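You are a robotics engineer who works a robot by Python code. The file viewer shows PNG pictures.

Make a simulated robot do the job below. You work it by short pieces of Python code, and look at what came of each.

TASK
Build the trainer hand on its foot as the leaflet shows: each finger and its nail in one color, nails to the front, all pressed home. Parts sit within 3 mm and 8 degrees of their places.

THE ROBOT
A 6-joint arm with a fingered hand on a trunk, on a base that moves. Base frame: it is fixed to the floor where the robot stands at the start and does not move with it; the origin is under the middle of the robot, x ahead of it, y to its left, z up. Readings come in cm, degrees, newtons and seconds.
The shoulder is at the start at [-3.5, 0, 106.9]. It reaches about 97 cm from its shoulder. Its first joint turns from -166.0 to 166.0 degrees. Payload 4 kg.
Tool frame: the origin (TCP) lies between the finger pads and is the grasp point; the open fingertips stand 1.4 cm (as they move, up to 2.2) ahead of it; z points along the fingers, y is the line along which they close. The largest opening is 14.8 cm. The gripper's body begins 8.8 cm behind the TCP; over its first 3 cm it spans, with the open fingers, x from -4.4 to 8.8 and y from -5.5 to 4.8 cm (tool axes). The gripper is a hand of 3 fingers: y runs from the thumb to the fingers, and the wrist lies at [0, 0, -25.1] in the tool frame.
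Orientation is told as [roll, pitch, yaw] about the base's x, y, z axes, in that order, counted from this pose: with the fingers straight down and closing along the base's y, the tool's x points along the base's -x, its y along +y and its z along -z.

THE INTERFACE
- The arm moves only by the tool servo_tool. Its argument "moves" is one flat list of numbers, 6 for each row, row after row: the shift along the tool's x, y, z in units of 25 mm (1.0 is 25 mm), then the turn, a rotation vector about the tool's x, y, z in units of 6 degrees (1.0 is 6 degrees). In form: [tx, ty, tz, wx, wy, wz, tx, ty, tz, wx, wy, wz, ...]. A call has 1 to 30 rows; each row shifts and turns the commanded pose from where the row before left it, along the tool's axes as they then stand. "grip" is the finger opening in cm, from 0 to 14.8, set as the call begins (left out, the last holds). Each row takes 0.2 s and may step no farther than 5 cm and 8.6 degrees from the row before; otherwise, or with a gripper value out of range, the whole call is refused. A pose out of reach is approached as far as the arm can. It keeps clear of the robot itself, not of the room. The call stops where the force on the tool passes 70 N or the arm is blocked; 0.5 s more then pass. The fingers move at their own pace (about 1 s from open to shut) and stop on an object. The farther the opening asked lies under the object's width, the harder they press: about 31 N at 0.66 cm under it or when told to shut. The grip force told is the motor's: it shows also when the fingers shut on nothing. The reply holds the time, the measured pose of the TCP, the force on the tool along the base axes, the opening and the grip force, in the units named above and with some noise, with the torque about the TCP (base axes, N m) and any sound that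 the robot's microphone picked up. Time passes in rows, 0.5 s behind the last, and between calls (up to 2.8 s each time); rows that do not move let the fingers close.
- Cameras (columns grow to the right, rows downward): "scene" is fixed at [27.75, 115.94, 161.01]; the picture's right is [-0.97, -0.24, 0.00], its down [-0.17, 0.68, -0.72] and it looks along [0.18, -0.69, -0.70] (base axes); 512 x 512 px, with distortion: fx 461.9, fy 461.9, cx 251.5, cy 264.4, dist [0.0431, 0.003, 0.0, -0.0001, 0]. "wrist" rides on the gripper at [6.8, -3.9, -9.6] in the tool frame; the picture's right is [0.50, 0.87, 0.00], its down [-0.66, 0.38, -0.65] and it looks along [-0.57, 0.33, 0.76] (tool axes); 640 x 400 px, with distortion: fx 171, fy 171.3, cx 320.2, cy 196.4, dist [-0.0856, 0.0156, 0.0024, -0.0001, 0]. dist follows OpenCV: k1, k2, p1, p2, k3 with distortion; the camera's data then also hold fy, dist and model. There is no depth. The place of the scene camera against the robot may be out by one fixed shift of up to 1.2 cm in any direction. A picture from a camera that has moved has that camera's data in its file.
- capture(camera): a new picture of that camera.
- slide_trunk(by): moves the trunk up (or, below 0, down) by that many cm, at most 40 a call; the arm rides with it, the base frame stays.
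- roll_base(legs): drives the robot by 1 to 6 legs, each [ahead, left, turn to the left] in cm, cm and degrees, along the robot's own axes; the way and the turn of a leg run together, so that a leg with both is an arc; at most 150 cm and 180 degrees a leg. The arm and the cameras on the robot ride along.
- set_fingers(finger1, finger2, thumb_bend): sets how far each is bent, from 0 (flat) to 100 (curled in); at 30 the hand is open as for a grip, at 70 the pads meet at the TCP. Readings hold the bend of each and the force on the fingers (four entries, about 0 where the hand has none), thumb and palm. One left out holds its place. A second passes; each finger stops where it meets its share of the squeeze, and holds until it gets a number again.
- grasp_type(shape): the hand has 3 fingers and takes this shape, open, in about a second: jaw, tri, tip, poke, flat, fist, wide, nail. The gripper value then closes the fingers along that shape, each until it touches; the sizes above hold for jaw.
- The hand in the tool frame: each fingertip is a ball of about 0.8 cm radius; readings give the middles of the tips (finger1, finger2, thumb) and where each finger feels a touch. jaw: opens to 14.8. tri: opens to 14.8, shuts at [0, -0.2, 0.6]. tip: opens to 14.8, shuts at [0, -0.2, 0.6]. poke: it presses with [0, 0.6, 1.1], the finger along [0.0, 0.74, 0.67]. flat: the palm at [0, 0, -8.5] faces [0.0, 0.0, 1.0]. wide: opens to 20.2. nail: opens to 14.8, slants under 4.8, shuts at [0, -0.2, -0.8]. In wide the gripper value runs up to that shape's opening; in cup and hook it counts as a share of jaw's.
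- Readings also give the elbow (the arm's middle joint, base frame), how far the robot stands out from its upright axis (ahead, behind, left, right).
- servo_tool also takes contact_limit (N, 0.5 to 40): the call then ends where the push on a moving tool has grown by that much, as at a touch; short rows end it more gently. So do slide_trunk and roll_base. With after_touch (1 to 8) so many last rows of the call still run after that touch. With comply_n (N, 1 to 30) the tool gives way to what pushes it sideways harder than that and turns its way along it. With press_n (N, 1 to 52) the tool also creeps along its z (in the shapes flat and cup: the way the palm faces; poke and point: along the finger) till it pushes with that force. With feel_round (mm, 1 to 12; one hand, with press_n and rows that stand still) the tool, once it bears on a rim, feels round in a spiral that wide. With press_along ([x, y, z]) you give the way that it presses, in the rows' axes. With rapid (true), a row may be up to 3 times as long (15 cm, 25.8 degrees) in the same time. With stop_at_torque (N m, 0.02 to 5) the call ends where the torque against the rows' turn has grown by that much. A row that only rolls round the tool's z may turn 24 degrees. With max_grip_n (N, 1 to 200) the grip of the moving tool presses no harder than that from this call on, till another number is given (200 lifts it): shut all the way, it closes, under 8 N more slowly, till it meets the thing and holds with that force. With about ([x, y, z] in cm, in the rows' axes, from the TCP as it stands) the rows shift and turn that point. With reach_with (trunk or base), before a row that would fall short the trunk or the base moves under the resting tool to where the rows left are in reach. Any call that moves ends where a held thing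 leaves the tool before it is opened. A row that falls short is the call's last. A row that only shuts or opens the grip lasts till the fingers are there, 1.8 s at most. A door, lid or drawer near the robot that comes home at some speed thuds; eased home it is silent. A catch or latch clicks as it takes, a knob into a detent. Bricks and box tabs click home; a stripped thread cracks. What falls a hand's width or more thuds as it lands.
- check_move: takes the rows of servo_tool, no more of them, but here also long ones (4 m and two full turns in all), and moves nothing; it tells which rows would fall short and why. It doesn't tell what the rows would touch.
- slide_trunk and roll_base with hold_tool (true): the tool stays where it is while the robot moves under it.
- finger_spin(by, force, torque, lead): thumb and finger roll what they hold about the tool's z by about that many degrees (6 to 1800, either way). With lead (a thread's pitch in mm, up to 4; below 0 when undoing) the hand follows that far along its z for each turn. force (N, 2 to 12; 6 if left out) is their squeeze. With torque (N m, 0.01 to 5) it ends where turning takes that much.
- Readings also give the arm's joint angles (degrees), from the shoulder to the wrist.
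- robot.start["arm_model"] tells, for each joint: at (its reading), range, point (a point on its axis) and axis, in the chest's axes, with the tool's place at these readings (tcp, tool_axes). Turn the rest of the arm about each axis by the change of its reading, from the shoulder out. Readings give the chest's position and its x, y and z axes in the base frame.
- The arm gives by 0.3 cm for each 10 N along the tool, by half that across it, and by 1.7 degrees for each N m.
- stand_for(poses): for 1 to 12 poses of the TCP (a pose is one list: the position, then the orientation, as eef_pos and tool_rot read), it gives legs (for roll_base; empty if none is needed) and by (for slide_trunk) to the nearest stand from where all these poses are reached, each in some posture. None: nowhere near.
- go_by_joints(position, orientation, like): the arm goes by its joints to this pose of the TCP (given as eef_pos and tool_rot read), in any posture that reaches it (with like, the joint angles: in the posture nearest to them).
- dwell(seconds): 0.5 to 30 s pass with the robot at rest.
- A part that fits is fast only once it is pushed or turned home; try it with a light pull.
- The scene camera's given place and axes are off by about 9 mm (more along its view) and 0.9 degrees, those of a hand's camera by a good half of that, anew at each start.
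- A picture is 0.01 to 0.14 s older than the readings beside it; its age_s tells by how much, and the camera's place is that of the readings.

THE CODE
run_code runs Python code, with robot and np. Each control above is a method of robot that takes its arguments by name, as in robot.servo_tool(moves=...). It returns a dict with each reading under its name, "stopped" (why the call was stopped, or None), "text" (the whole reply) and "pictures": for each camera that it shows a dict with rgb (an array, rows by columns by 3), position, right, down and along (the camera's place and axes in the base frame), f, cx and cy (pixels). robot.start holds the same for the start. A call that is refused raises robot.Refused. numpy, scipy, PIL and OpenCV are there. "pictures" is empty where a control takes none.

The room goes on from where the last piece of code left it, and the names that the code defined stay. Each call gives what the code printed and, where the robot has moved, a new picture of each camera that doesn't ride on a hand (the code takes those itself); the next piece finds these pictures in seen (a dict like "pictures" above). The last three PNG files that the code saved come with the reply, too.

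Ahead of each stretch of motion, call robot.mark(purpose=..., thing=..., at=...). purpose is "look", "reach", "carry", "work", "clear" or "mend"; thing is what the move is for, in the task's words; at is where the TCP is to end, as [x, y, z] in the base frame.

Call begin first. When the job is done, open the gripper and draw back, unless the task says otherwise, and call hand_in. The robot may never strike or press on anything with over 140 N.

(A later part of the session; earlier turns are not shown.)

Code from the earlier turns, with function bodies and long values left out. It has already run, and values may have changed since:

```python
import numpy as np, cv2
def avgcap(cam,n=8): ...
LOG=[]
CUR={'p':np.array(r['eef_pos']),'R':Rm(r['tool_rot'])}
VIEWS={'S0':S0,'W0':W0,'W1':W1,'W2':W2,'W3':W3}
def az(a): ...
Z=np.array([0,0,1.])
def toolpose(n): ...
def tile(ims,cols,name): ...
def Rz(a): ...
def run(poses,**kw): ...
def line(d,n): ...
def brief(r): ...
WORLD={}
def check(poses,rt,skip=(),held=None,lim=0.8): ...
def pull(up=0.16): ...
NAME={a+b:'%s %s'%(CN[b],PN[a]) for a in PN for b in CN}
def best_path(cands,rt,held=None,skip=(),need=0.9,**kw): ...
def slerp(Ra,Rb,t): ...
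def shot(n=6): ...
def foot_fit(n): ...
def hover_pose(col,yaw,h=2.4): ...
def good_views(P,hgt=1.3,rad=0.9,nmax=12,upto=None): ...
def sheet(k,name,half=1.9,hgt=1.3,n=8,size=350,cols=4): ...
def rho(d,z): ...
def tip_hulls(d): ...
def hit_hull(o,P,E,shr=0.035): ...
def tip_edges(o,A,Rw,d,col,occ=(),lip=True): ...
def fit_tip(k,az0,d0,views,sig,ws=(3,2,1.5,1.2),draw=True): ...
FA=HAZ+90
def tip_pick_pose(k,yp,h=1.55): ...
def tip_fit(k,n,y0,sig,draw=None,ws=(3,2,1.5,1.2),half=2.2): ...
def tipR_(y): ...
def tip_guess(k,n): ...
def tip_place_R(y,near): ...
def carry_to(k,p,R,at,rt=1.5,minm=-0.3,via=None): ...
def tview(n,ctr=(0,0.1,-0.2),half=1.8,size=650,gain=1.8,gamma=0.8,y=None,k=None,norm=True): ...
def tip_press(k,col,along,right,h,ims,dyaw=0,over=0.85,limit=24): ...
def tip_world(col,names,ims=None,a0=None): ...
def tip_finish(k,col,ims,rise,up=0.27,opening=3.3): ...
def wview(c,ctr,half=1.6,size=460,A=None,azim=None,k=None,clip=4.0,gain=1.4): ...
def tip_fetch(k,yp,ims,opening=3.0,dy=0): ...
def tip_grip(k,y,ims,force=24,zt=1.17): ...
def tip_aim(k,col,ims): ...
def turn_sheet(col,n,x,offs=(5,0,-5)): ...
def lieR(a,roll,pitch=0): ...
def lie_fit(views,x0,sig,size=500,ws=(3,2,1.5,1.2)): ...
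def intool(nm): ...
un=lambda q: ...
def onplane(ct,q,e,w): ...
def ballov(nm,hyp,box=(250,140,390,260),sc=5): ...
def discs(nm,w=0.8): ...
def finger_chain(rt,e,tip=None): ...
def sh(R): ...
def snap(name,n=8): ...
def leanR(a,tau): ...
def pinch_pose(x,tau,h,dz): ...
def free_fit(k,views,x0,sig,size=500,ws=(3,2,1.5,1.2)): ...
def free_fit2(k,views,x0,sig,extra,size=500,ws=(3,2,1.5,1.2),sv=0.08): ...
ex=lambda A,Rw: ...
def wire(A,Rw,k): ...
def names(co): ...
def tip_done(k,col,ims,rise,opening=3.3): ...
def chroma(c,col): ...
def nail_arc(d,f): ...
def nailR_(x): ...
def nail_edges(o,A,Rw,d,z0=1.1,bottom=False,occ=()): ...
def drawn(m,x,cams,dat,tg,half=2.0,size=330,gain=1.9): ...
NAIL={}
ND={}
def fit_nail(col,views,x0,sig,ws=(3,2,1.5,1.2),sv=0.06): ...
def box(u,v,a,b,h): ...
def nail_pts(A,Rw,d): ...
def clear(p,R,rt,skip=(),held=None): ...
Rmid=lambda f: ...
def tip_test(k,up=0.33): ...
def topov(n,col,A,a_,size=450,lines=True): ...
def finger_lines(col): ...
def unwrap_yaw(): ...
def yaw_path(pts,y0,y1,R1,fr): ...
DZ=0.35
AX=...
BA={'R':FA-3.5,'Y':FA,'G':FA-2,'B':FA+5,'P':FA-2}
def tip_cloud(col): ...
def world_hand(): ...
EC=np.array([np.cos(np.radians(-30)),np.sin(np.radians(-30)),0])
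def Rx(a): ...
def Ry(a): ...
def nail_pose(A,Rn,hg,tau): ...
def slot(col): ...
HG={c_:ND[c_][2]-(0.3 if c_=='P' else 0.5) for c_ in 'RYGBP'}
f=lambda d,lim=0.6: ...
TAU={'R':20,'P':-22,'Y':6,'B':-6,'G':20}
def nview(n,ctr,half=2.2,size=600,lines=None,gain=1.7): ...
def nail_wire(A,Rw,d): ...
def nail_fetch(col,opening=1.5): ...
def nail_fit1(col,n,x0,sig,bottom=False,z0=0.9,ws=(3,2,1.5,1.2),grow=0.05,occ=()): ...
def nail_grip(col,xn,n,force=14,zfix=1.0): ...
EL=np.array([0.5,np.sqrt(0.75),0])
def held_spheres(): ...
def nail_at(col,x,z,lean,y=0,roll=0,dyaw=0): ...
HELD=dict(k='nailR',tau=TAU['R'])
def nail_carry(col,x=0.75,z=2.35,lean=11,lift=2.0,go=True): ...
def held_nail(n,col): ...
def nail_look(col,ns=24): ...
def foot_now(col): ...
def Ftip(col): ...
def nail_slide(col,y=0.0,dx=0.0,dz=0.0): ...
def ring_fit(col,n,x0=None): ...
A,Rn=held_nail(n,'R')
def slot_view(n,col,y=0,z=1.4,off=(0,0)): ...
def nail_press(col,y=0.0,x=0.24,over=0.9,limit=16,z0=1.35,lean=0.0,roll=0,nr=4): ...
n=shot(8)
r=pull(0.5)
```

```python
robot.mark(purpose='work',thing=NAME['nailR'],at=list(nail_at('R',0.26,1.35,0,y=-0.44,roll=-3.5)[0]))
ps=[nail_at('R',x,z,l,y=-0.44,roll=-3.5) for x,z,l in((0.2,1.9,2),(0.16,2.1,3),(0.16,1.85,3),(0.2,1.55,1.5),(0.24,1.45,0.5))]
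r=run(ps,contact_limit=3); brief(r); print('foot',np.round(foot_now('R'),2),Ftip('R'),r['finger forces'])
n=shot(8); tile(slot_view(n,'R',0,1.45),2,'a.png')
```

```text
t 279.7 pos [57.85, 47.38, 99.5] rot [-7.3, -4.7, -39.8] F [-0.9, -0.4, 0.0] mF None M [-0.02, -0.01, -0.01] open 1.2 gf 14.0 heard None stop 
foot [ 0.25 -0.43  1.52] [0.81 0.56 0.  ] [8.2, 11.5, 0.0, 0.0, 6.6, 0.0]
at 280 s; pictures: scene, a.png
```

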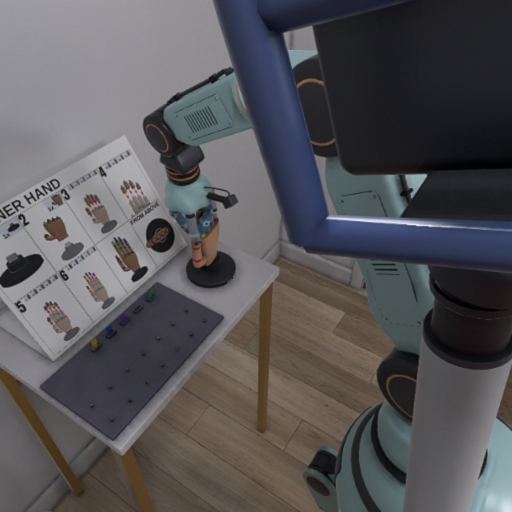

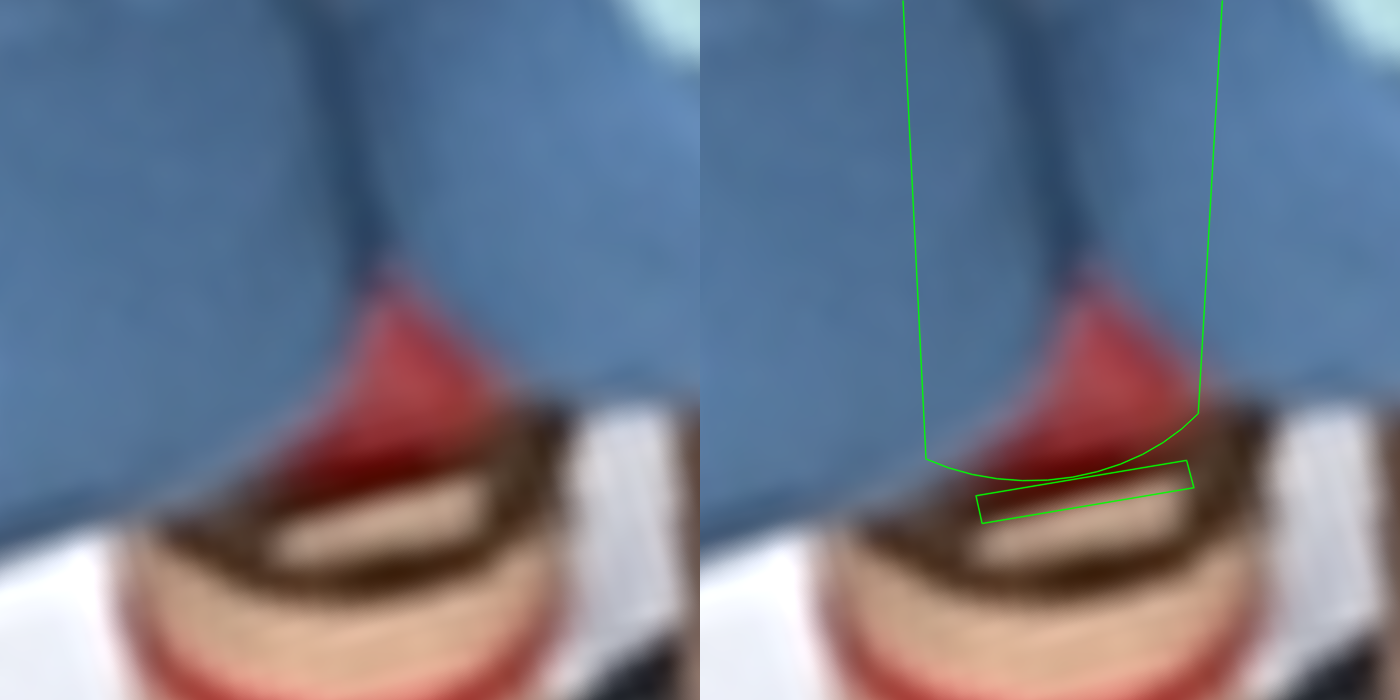

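```python
r=nail_press('R',y=-0.5,x=0.26,roll=-3.5,over=0.85)
def nail_try(col,zs,**kw):
    ps=[nail_at(col,kw.get('x',0.24),z,kw.get('lean',0),y=kw.get('y',0),roll=kw.get('roll',0)) for z in zs]
    robot.mark(purpose='work',thing=NAME['nail'+col],at=list(ps[-1][0]))
    r=run(ps+[ps[-1]]*2); brief(r); print('foot',np.round(foot_now(col),2),Ftip(col),r['finger forces']); return r
if r.get('heard'):
    r=nail_try('R',[0.95,1.25,1.36],x=0.26,y=-0.5,roll=-3.5)
```

```text
t 280.9 pos [57.91, 47.46, 99.04] rot [-7.5, -4.4, -39.9] F [-0.4, 0.5, 12.7] mF None M [-0.04, 0.0, -0.03] open 1.17 gf 14.3 heard snap stop 
[[0.65, 0.4, 0.2], [-0.61, 0.4, 0.2], [0.08, -0.81, 0.32]] [9.7, 14.6, 0.0, 0.1, 9.3, 0.0] [[0.09, 0.37, 0.31], [-0.19, 0.09, 0.21], [-0.3, -0.43, 0.4]]
foot [ 0.22 -0.51  1.06] force (front,right,up) [ 0.48 -0.42 12.7 ]
t 282.4 pos [57.99, 47.25, 99.2] rot [-7.4, -3.9, -39.8] F [-0.4, -0.4, -1.4] mF [0.43, -0.11, -2.0] M [0.01, -0.02, 0.0] open 1.16 gf 13.8 heard None stop 
foot [ 0.13 -0.34  1.21] [-0.44  0.03 -2.  ] [8.3, 12.2, 0.0, 0.1, 6.1, 0.1]
at 282 s; pictures: scene
```

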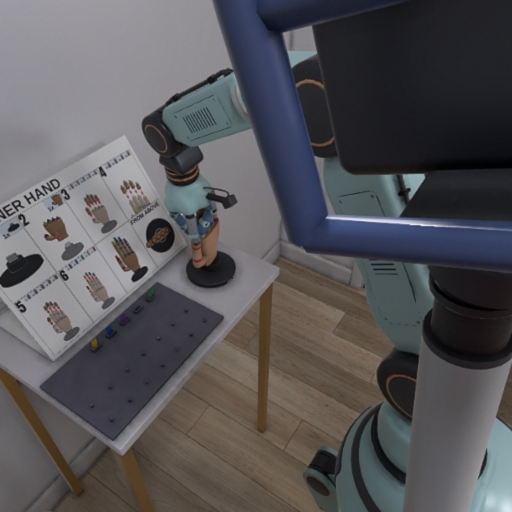

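```python
NDONE={}
def nail_release(col,opening=1.6,side=0.0,rise=2.4,front=0.6):
    p0,R=CUR['p'].copy(),CUR['R'].copy(); Rb_=Rz(BA[col]); p0[2]-=0.08
    A,Rn=slot(col); WORLD['nail'+col]=[(P-Z*0.03,0.06,0.04) for P in nail_pts(A,Rn,ND[col])]
    ps=[(p0,R),(p0+Rb_@np.array([0,side*0.3,0.7]),R),(p0+Rb_@np.array([front*0.3,side*0.7,1.7]),R),(p0+Rb_@np.array([front,side,rise]),R)]
    check(ps,0.8+opening/2.08,lim=0.5); robot.mark(purpose='clear',thing=NAME['nail'+col],at=list(ps[-1][0]))
    r=run(ps,grip=opening); brief(r); print(r['fingertips'],r['finger forces'])
    global HELD; HELD=None; n=shot(10); sn='S'+n; VIEWS[sn]=avgcap('scene',12); NDONE[col]=n
    W_=nail_wire(A,Rn,ND[col]*[0.93,1,1])+wire(AX[col],Rb_,'tip'+col)[5:]; ctr=AX[col]+Z*2.6
    tile([nview(n,ctr,2.2),nview(n,ctr,2.2,lines=W_),nview(sn,ctr,3.2),nview(sn,ctr,3.2,lines=W_)],2,'a.png'); return n
n=nail_release('R',side=-0.7,rise=3.0)
```

```text
clearance {'fingR': 0.24, 'fingY': 0.32, 'nailR': 0.3}
t 284.1 pos [57.36, 48.12, 102.34] rot [-7.5, -4.0, -40.0] F [0.4, 0.1, 0.3] mF None M [0.0, -0.01, -0.01] open 1.7 gf 0.0 heard None stop 
[[1.21, 0.82, 0.53], [-1.22, 0.72, 0.51], [-0.04, -1.54, 0.48]] [0.0, 0.0, 0.0, 0.0, 0.0, 0.0]
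at 284 s; pictures: scene, a.png
```

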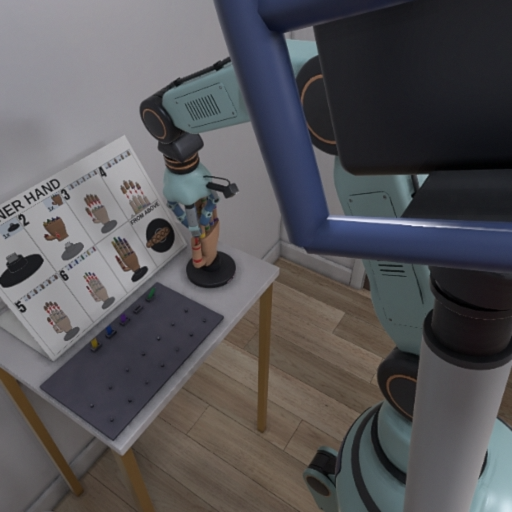

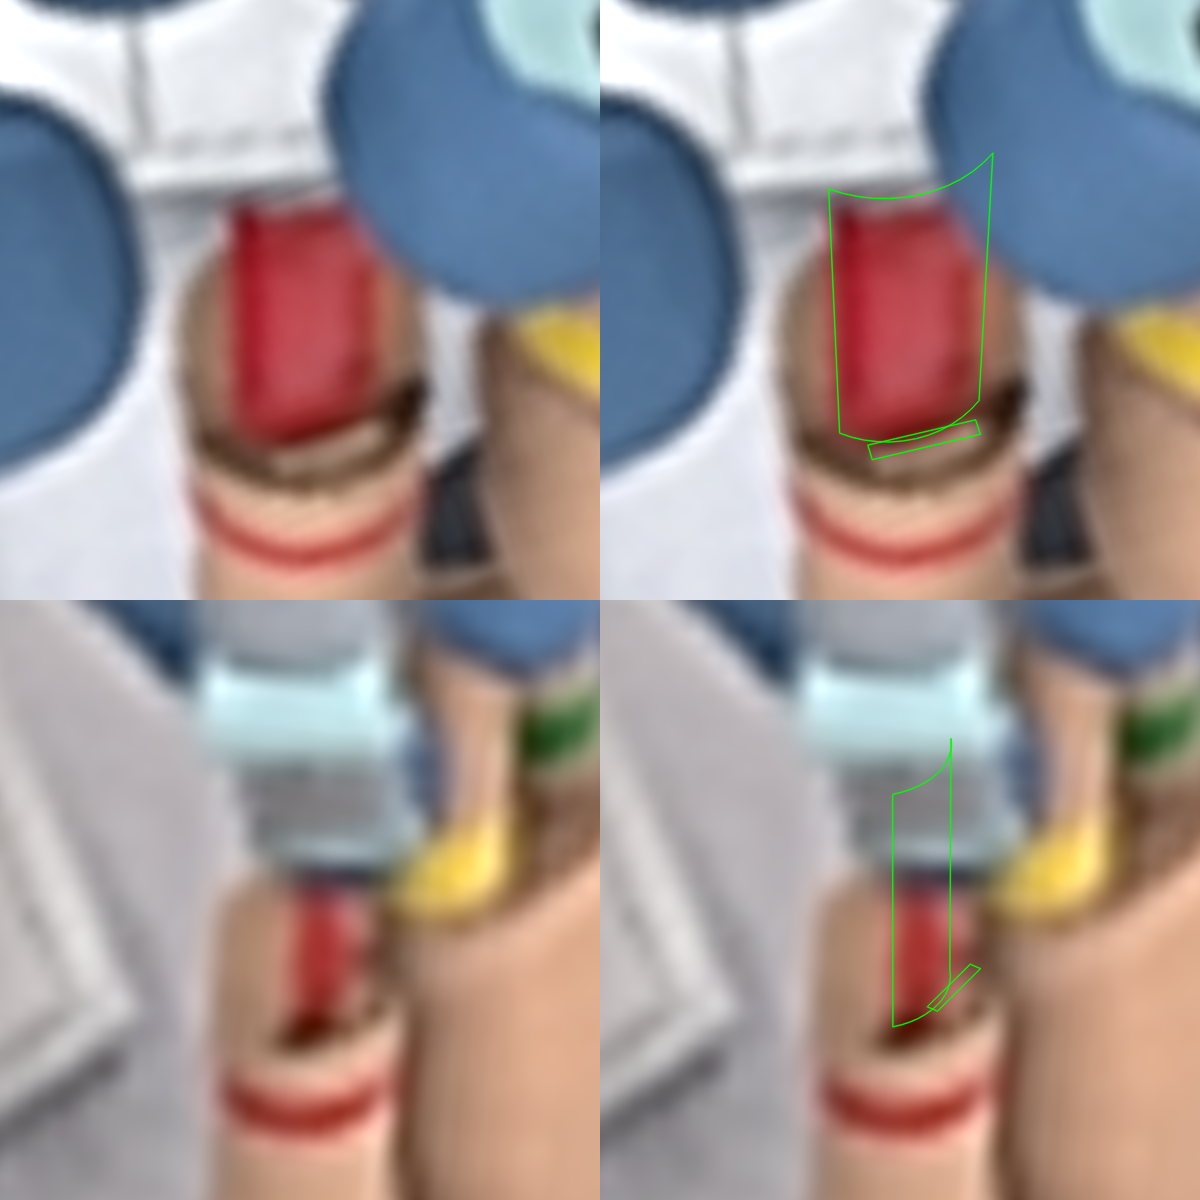

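```python
HG.update(P=2.53,Y=2.62,B=2.6); TAU.update(P=-8,Y=0,B=0); GT=np.array([0,0,0.55-DZ])-0.38*EC+0.0*EL
for c_ in 'PYB': ND[c_][2]-=0.05
q,R=nail_pose(*slot('P'),HG['P'],TAU['P']); print(f(clear(q,R,0.8)),f(clear(q,R,1.4)))
n=nail_fetch('P')
x0=NAIL['P'].copy(); x0[3:6]=[0,0,161.5]; xn,ims=nail_fit1('P',n,x0,[0.2,0.2,0.04,1,1,2]); tile(ims,1,'b.png')
p,R=toolpose(n); print('off',np.round(Rz(161).T@(xn[:3]+nailR_(xn)[:,2]*HG['P']-(p+R@GT)),2))
```

```text
{'fingB': 0.25, 'fingP': 0.05} {'fingB': 0.06, 'fingP': 0.13}
path rows 9 margin 0.12 {'nailP': 0.39, 'holdP': 0.86}
t 286.4 pos [70.24, 61.19, 85.95] rot [6.8, 4.2, -48.3] F [0.3, -0.2, -0.3] mF None M [-0.01, 0.03, 0.02] open 1.58 gf 0.0 heard None stop 
[0.0, 0.0, 0.1, 0.0, 0.0, 0.0] [[1.28, 0.81, 0.56], [-1.29, 0.81, 0.52], [0.03, -1.66, 0.58]]
n [29] mad [0.2] nail P [ 70.74  61.13  83.26  -0.07  -0.46 160.51] +- [0.06 0.02 0.04 0.96 0.64 1.63]
off [-0.13  0.01  0.01]
at 286 s; pictures: scene, a.png, b.png
```

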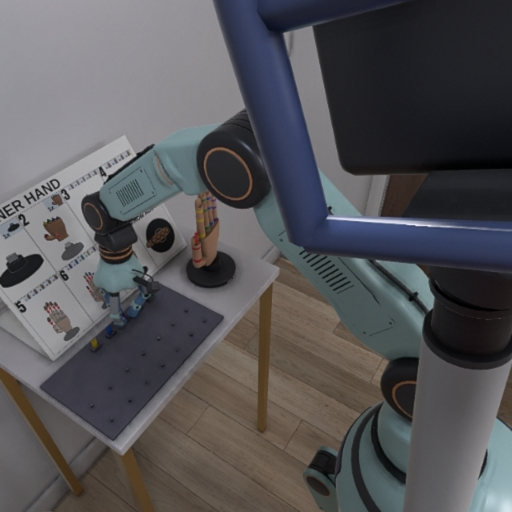

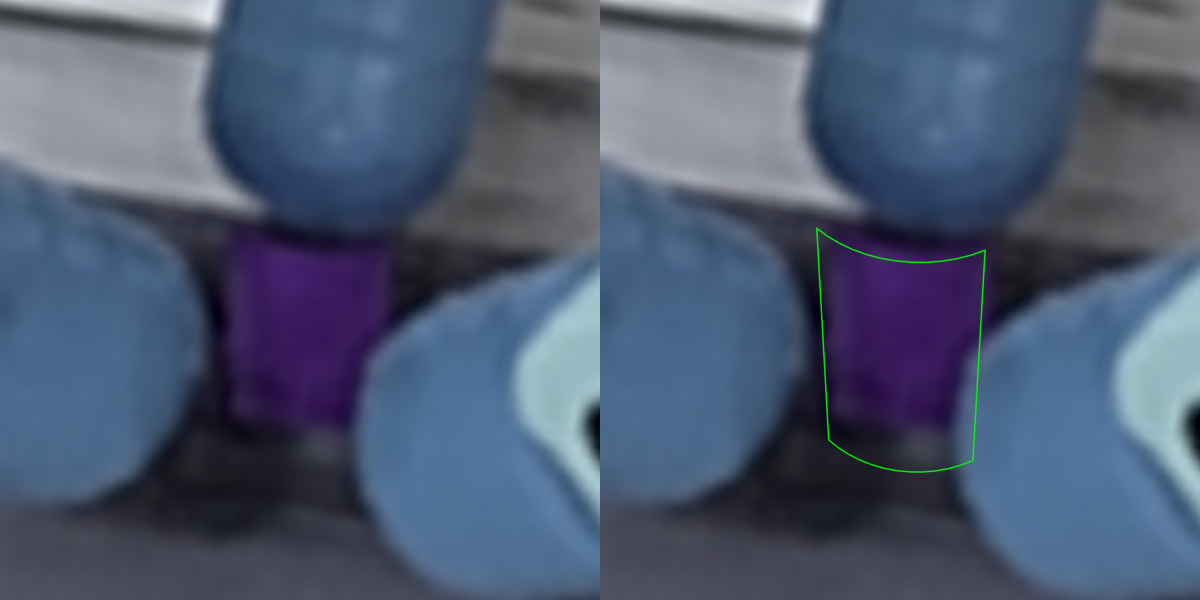

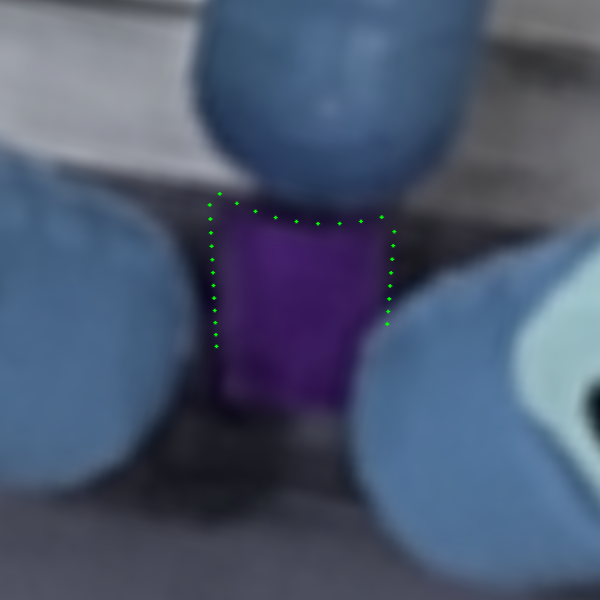

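```python
r=run(line(az(161)*-0.1,1)*4,grip=0.0,max_grip_n=14); brief(r); print(r['fingertips'],r['finger forces'],r.get('touch'),r['bend'])
HELD=dict(k='nailP',tau=TAU['P']); WORLD.pop('nailP')
n=shot(8); ctr=xn[:3]+Z*2; tile([nview(n,ctr),nview(n,ctr,lines=nail_wire(xn[:3],nailR_(xn),ND['P']))],2,'a.png')
A,Rn=held_nail(n,'P'); print(np.round(Rz(161).T@(A-xn[:3]),2))
```

```text
t 287.7 pos [70.37, 61.21, 85.93] rot [6.8, 4.2, -48.3] F [-0.2, -0.2, -0.2] mF [-0.42, -0.32, 0.31] M [0.03, -0.03, 0.0] open 0.27 gf 13.7 heard None stop 
[[0.43, 0.3, 0.49], [-0.69, 0.44, 0.49], [0.05, -0.73, 0.53]] [12.3, 12.3, 0.0, 0.0, 11.3, 0.0] [[0.12, 0.08, 0.42], [-0.31, 0.17, 0.52], [-0.16, -0.34, 0.49]] [71.0, 70.0, 69.0]
[-0.01 -0.06 -0.05]
at 288 s; pictures: scene, a.png
```

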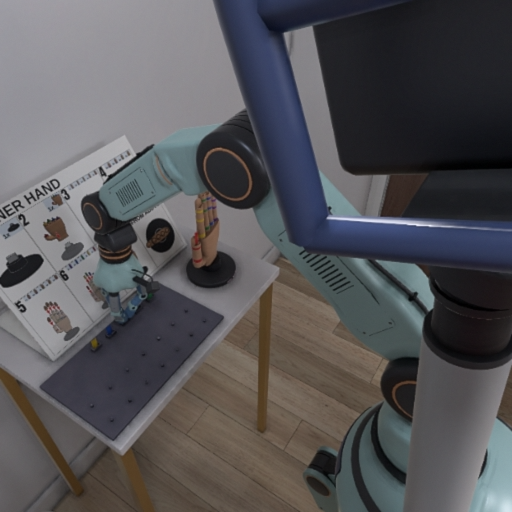

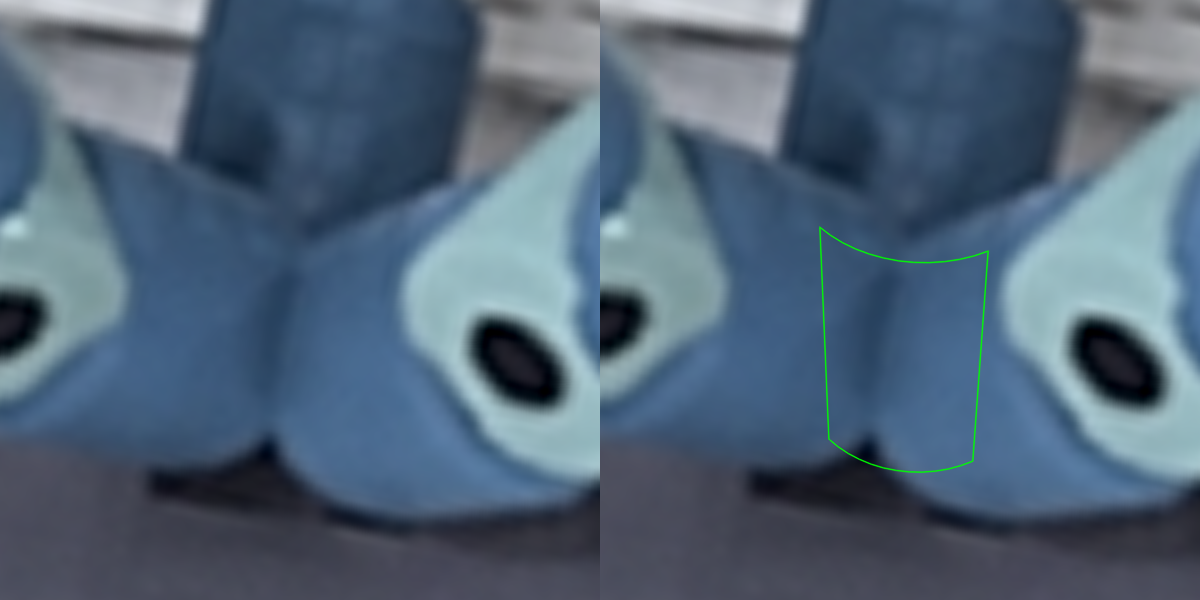

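```python
def nail_carry(col,x=0.75,z=2.35,lean=10,lift=1.8,y=0.0):
    p,R=nail_at(col,x,z,lean,y=y); p0,Rc=CUR['p'].copy(),CUR['R'].copy(); cands=[]
    for e_ in(0.3,1.5,3):
        for l in(4.5,8):
            for a_,b_ in((140,5),(125,8),(150,7),(115,10),(135,10)):
                cands.append([(p0+Z*lift,Rc),(p0+Z*l+az(160)*1.0,slerp(Rc,R,0.15)),(p+az(a_)*b_+Z*e_,R),(p+az(170)*2.0+Z*0.3,R),(p,R)])
    ps,m=best_path(cands,0.8,held=held_spheres(),skip=('hold'+col,),vmax=3.2,wmax=8.0,blend=1.0,need=1.2)
    assert m>-0.1
    robot.mark(purpose='carry',thing=NAME['nail'+col],at=list(nail_at(col,0.24,1.35,0)[0]))
    r=run(ps); brief(r); print(r['fingertips'],r['finger forces'],r.get('touch')); return r
r=nail_carry('P')
if not r['stopped']: n=nail_look('P',12)
```

```text
path rows 15 margin 0.12 {'fingB': 0.87, 'fingP': 0.55, 'mat': 0.89}
t 291.1 pos [55.84, 37.88, 106.01] rot [12.0, -4.5, -38.7] F [0.4, 0.1, 0.3] mF None M [-0.02, 0.03, 0.03] open 0.28 gf 13.6 heard None stop 
[[0.43, 0.3, 0.49], [-0.69, 0.44, 0.49], [0.05, -0.73, 0.53]] [12.5, 12.6, 0.0, 0.1, 11.0, 0.0] [[0.08, 0.09, 0.49], [-0.27, 0.22, 0.53], [-0.1, -0.3, 0.53]]
nail foot in tip frame [0.68 0.05 2.35]
at 291 s; pictures: scene, a.png
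```

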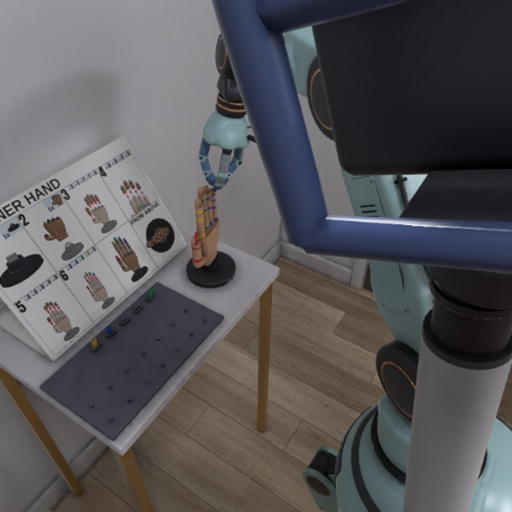

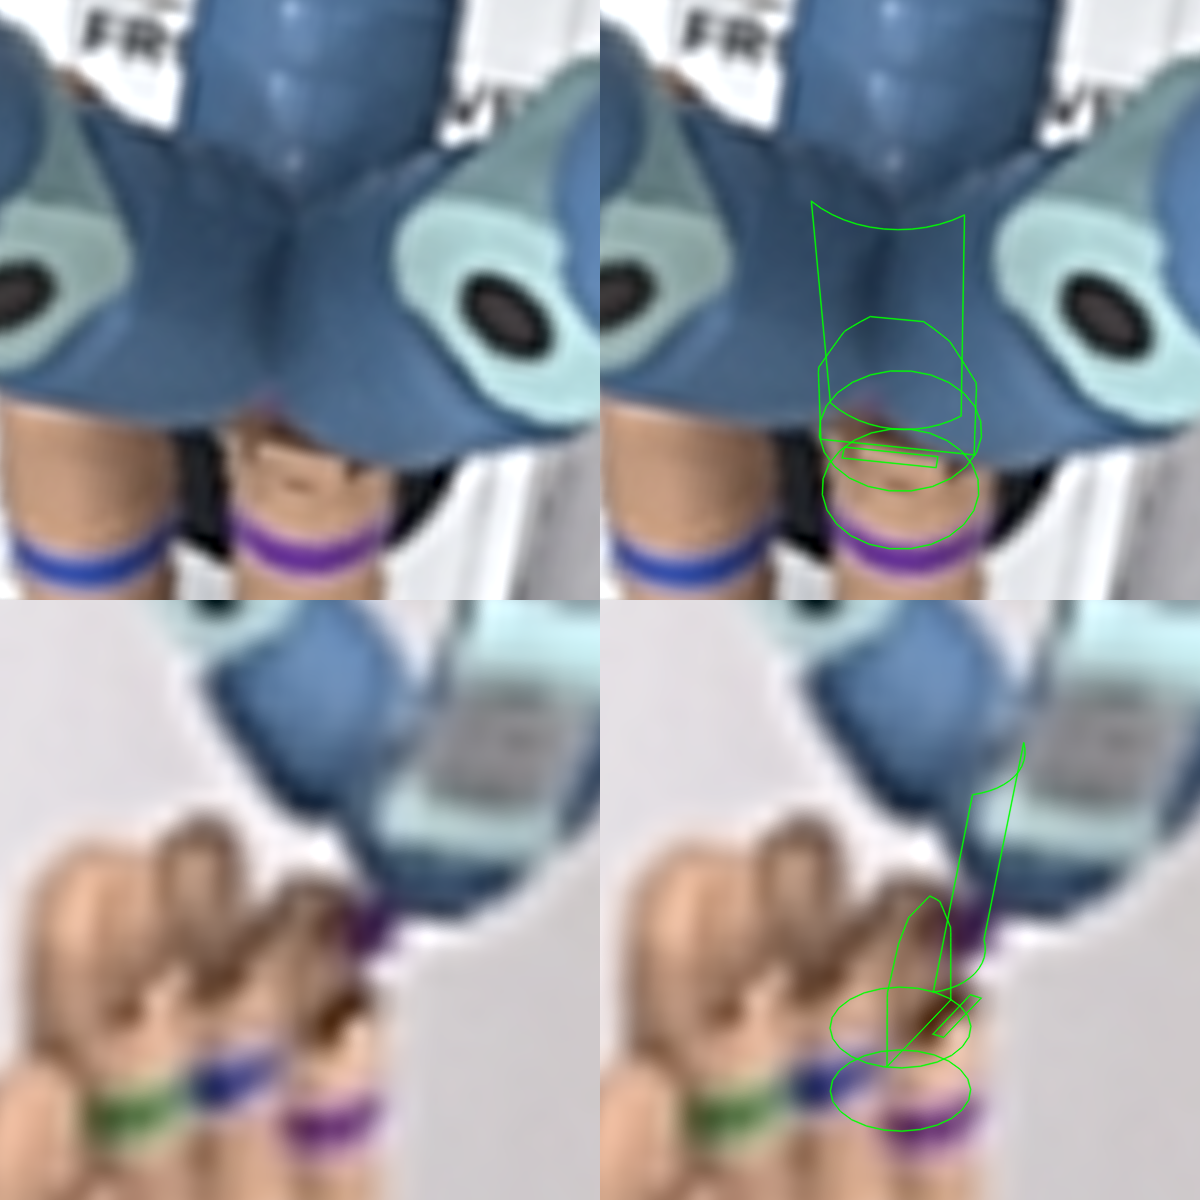

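```python
def nail_slide(col,y=0.0,dx=0.0,dz=0.0,roll=0):
    ps=[nail_at(col,x+dx,z+dz,l,y=y,roll=roll) for x,z,l in((0.35,2.25,10),(0.0,2.12,10),(0.0,1.85,10),(0.02,1.62,9),(0.12,1.52,5),(0.22,1.47,1.5))]
    check(ps,0.8,lim=0.5); robot.mark(purpose='work',thing=NAME['nail'+col],at=list(nail_at(col,0.22,1.35,0,y=y)[0]))
    r=run(ps,contact_limit=3); brief(r); print(r['fingertips'],r['finger forces'],r.get('touch')); print('foot',np.round(foot_now(col),2),'force (front,right,up)',Ftip(col)); return r
r=nail_slide('P',y=0.1); n=nail_look('P',12); tile(slot_view(n,'P',0,1.47),2,'b.png')
```

```text
clearance {'fingB': 0.38, 'fingP': 0.18}
t 292.8 pos [56.75, 37.57, 105.31] rot [7.3, 2.8, -38.7] F [-0.5, 0.8, 0.9] mF None M [-0.04, -0.02, 0.01] open 0.31 gf 9.9 heard None stop 
[[0.43, 0.3, 0.49], [-0.69, 0.44, 0.49], [0.05, -0.73, 0.53]] [12.2, 12.3, 0.2, 0.1, 10.1, 0.0] [[0.15, 0.13, 0.49], [-0.32, 0.21, 0.48], [-0.13, -0.28, 0.55]]
foot [0.16 0.21 1.53] force (front,right,up) [ 0.62 -0.71  0.9 ]
nail foot in tip frame [0.19 0.15 1.51]
at 293 s; pictures: scene, a.png, b.png
```

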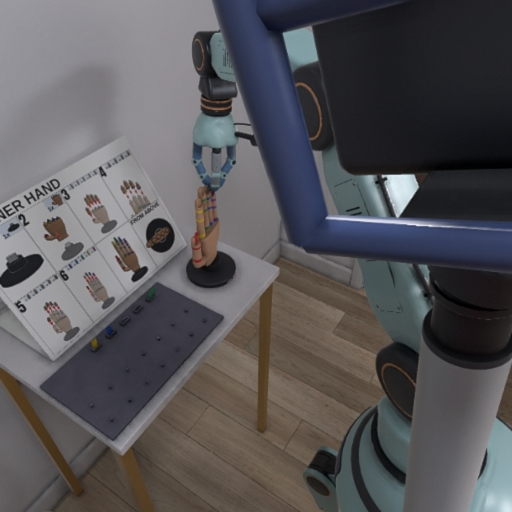

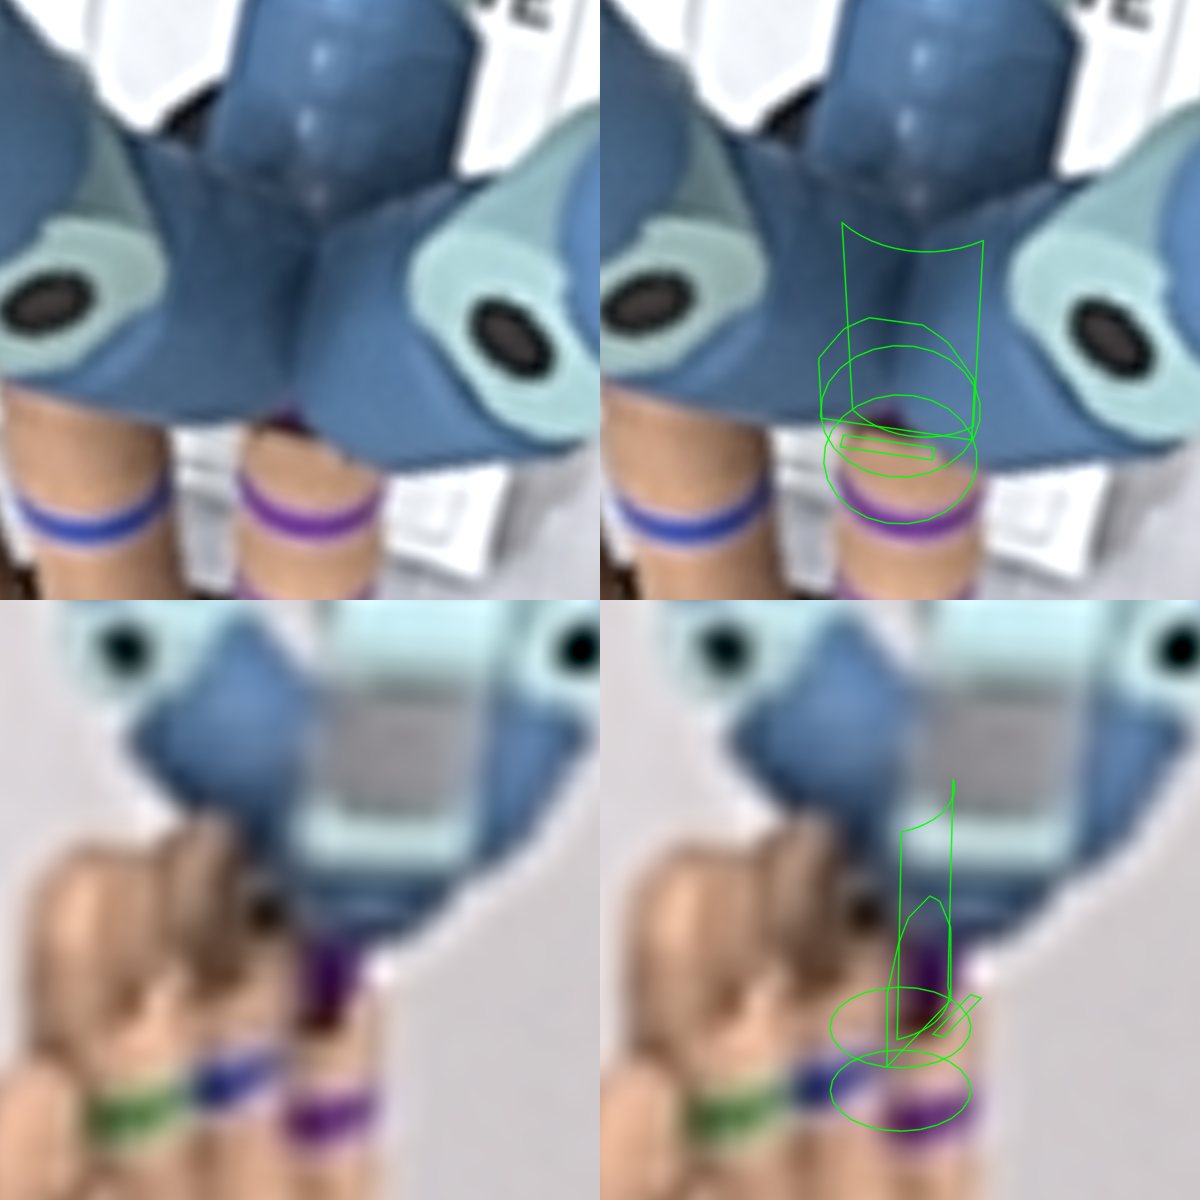

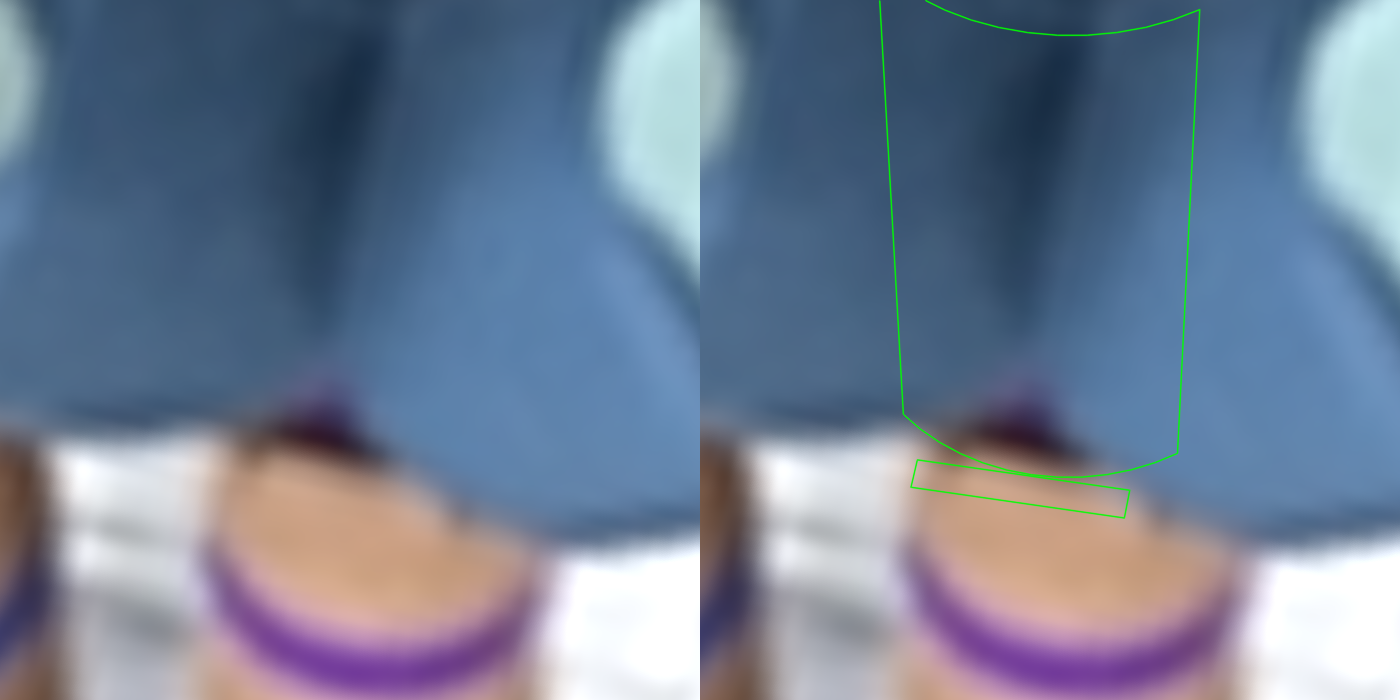

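```python
r=nail_press('P',y=0.1,x=0.23,over=0.85)
if r.get('heard'):
    r=nail_try('P',[0.9,1.2,1.28],x=0.23,y=0.1)
n=nail_look('P',8)
```

```text
t 294.1 pos [56.76, 37.68, 104.89] rot [6.9, 3.8, -38.8] F [-0.1, 0.4, 11.4] mF None M [-0.04, -0.05, 0.01] open 0.36 gf 13.3 heard snap stop 
[[0.43, 0.3, 0.49], [-0.67, 0.52, 0.35], [-0.03, -0.71, 0.52]] [15.1, 23.9, 0.0, 0.0, 13.2, 0.0] [[0.07, 0.22, 0.5], [-0.43, 0.07, 0.81], [-0.17, -0.31, 0.51]]
foot [0.22 0.1  1.11] force (front,right,up) [ 0.16 -0.38 11.4 ]
t 295.2 pos [56.91, 37.7, 105.1] rot [6.8, 4.2, -38.6] F [-0.6, 0.7, -1.9] mF [0.19, 0.05, -1.69] M [0.0, 0.01, -0.02] open 0.34 gf 14.1 heard None stop 
foot [0.1  0.05 1.31] [-0.18 -0.08 -1.69] [13.1, 13.6, 0.0, 0.0, 10.3, 0.0]
nail foot in tip frame [0.13 0.06 1.25]
at 295 s; pictures: scene, a.png
```

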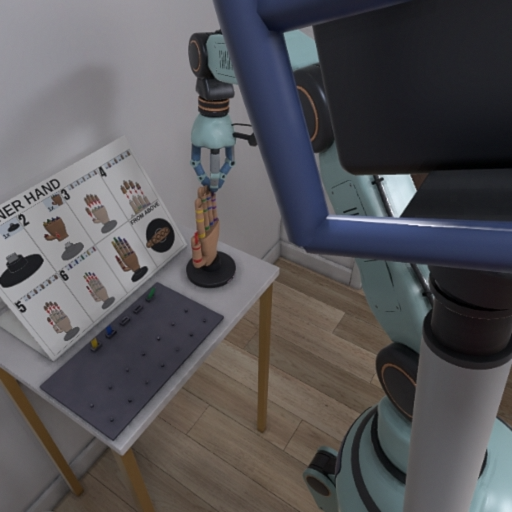

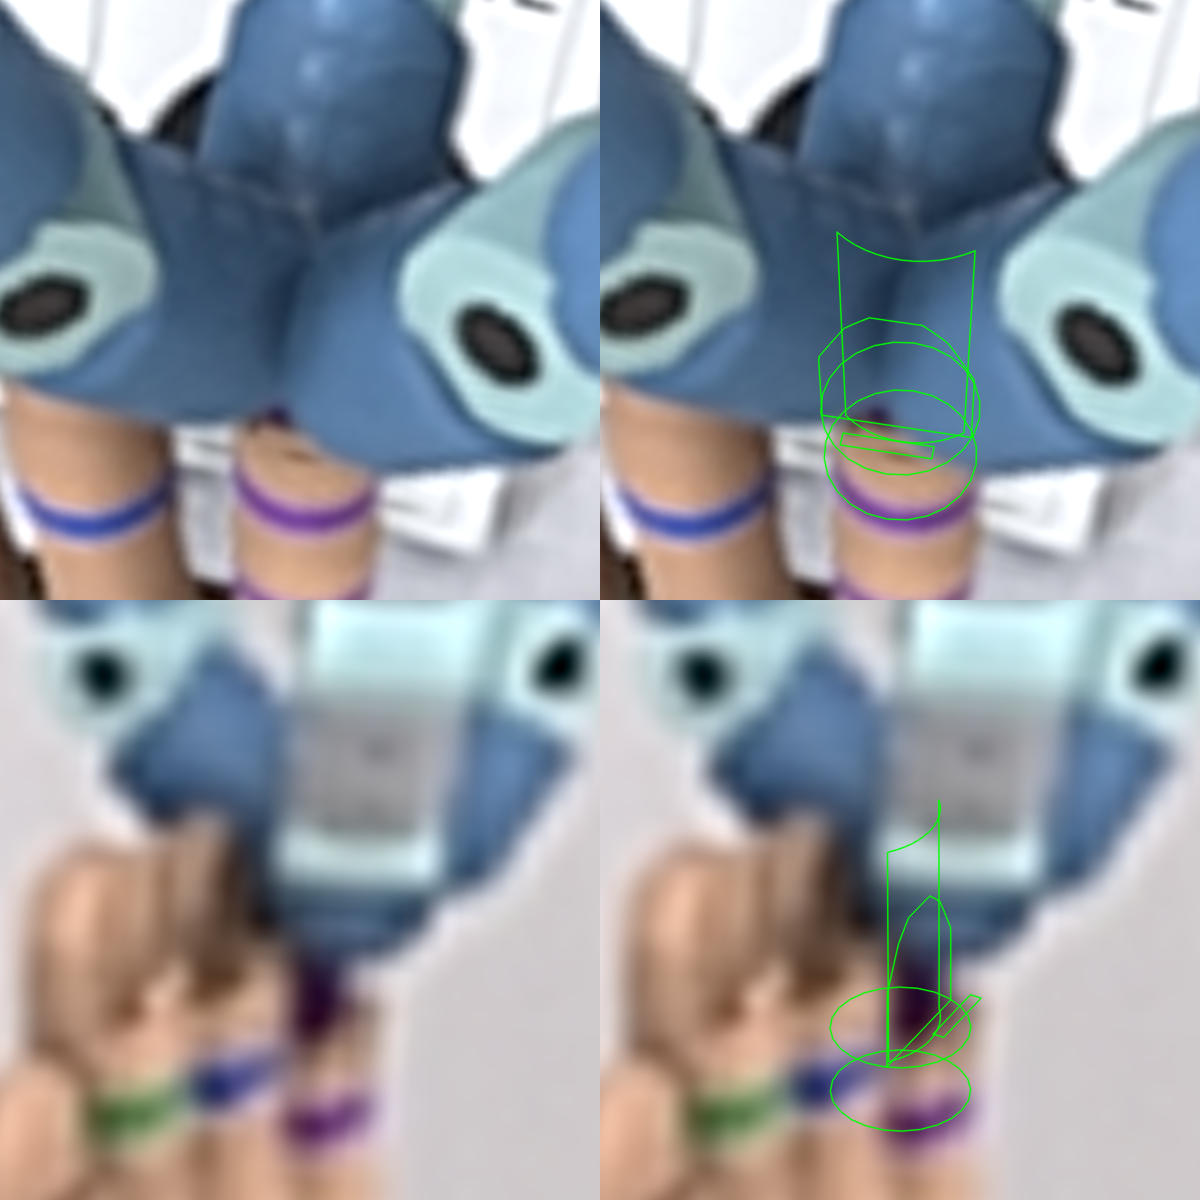

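```python
n=nail_release('P',opening=1.1,side=0.3,rise=3.0,front=1.0)
```

```text
clearance {'fingB': 0.08, 'fingP': -0.01, 'nailP': 0.23}
t 297.0 pos [55.92, 37.42, 107.94] rot [7.0, 4.1, -38.8] F [-0.8, -1.0, 0.1] mF None M [-0.01, -0.02, 0.02] open 1.12 gf 0.1 heard None stop 
[[1.03, 0.6, 0.54], [-1.15, 0.67, 0.47], [-0.03, -1.35, 0.6]] [0.1, 0.0, 0.1, 0.0, 0.0, 0.0]
at 297 s; pictures: scene, a.png
```

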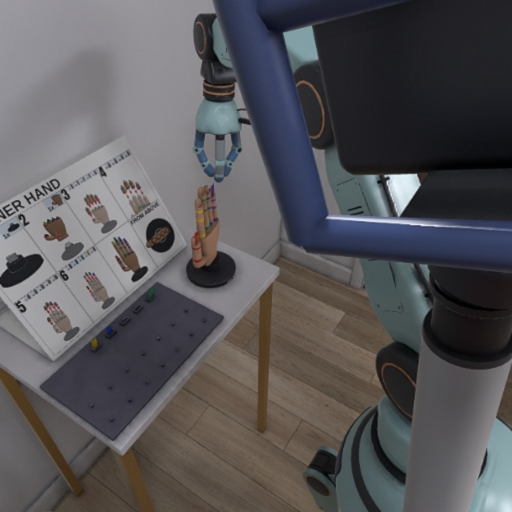

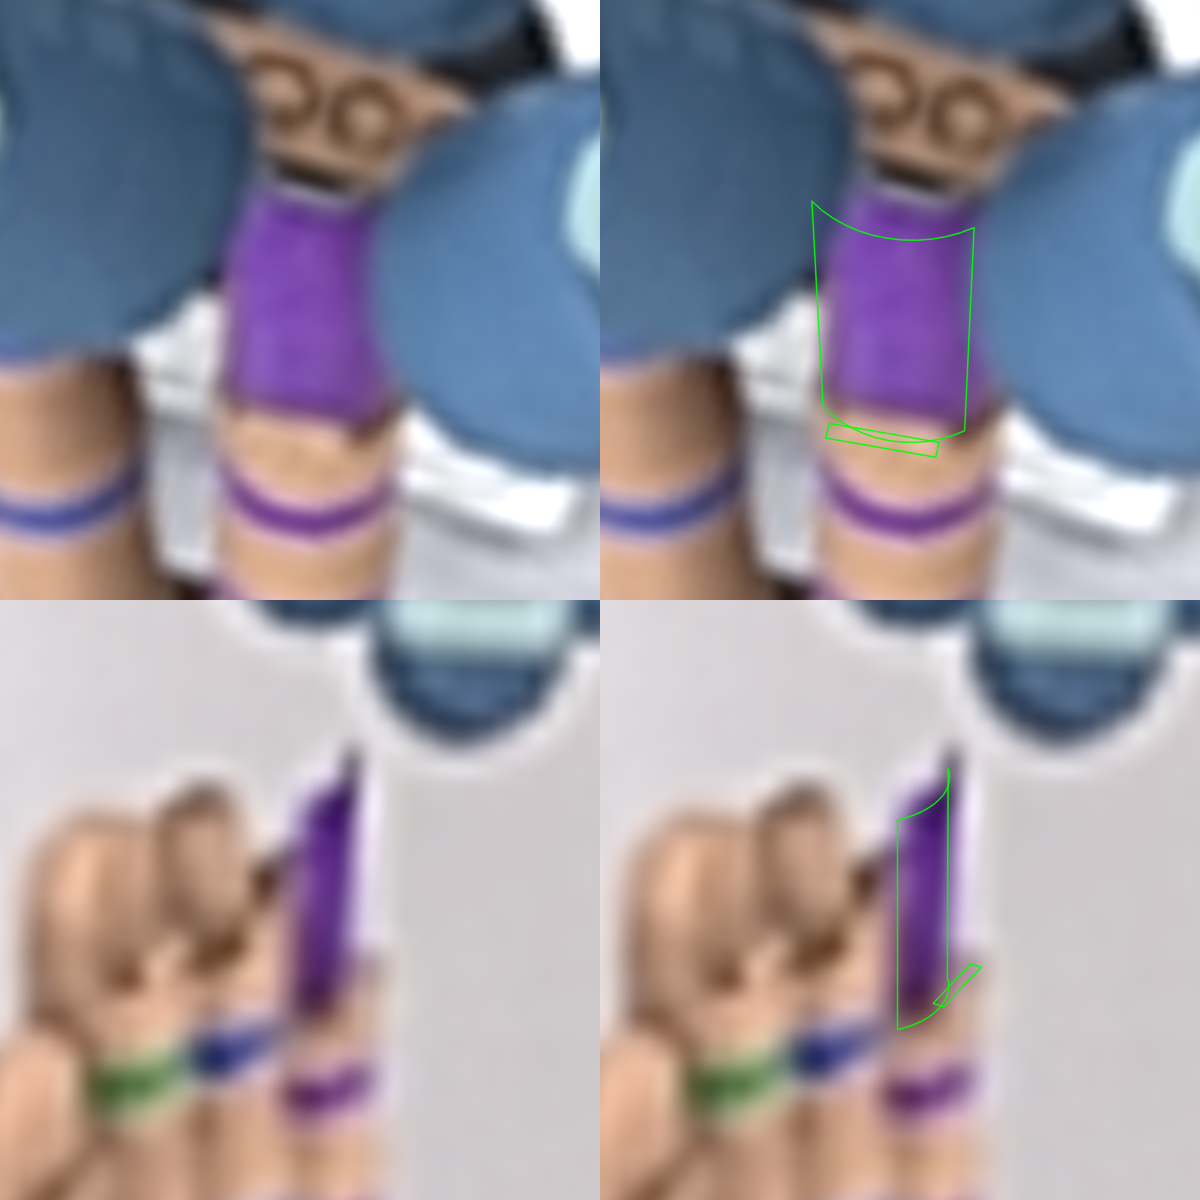

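```python
def reach(k,g,Rg,opening=4.0,rt=2.75,minm=-0.1):
    p0,Rc=CUR['p'].copy(),CUR['R'].copy(); cands=[]
    for up,fr in((0,0),(0,2),(1,0),(0,4),(2,0),(3.5,0)):
        for f_ in(0.25,0.45):
            for h in(4,6):
                q=p0+(g-p0)*f_+az(FA)*fr*1.5; q[2]=p0[2]+up; cands.append([(q,slerp(Rc,Rg,f_)),(g+Z*h,Rg),(g,Rg)])
    cands=[[(g+Z*h,Rg),(g,Rg)] for h in(4,5.5,7)]+cands
    ps,m=best_path(cands,rt,vmax=3.5,blend=1.8,need=1.1)
    if m<minm: raise RuntimeError('no clear path')
    robot.mark(purpose='reach',thing=NAME[k],at=list(g))
    r=run(ps,grip=opening); brief(r); return r
def nail_see(col):
    n=nail_fetch(col); x0=NAIL[col].copy(); x0[3:6]=[0,0,161.5]; xn,ims=nail_fit1(col,n,x0,[0.2,0.2,0.04,1,1,2]); tile(ims,1,'b.png')
    p,R=toolpose(n); off=Rz(161).T@(xn[:3]+nailR_(xn)[:,2]*HG[col]-(p+R@GT)); print('off (front,right,up)',np.round(off,2)); return n,xn,off
HG.update(B=2.7,Y=2.7); ND['B'][2]=3.05; ND['Y'][2]=3.1
n,xn,off=nail_see('B')
```

```text
path rows 14 margin 0.12 {'nailB': 0.42}
t 300.3 pos [71.51, 65.04, 86.32] rot [0.1, 0.3, -48.2] F [0.3, 0.5, 0.5] mF None M [0.02, 0.01, 0.01] open 1.49 gf 0.0 heard None stop 
[0.0, 0.0, 0.0, 0.0, 0.0, 0.1] [[1.28, 0.68, 0.61], [-1.41, 0.78, 0.6], [-0.05, -1.45, 0.52]]
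n [19] mad [0.18] nail B [ 72.04  65.08  83.27  -0.46  -1.22 161.49] +- [0.06 0.04 0.04 0.93 0.75 1.8 ]
off (front,right,up) [-0.09 -0.1  -0.04]
at 300 s; pictures: scene, a.png, b.png
```

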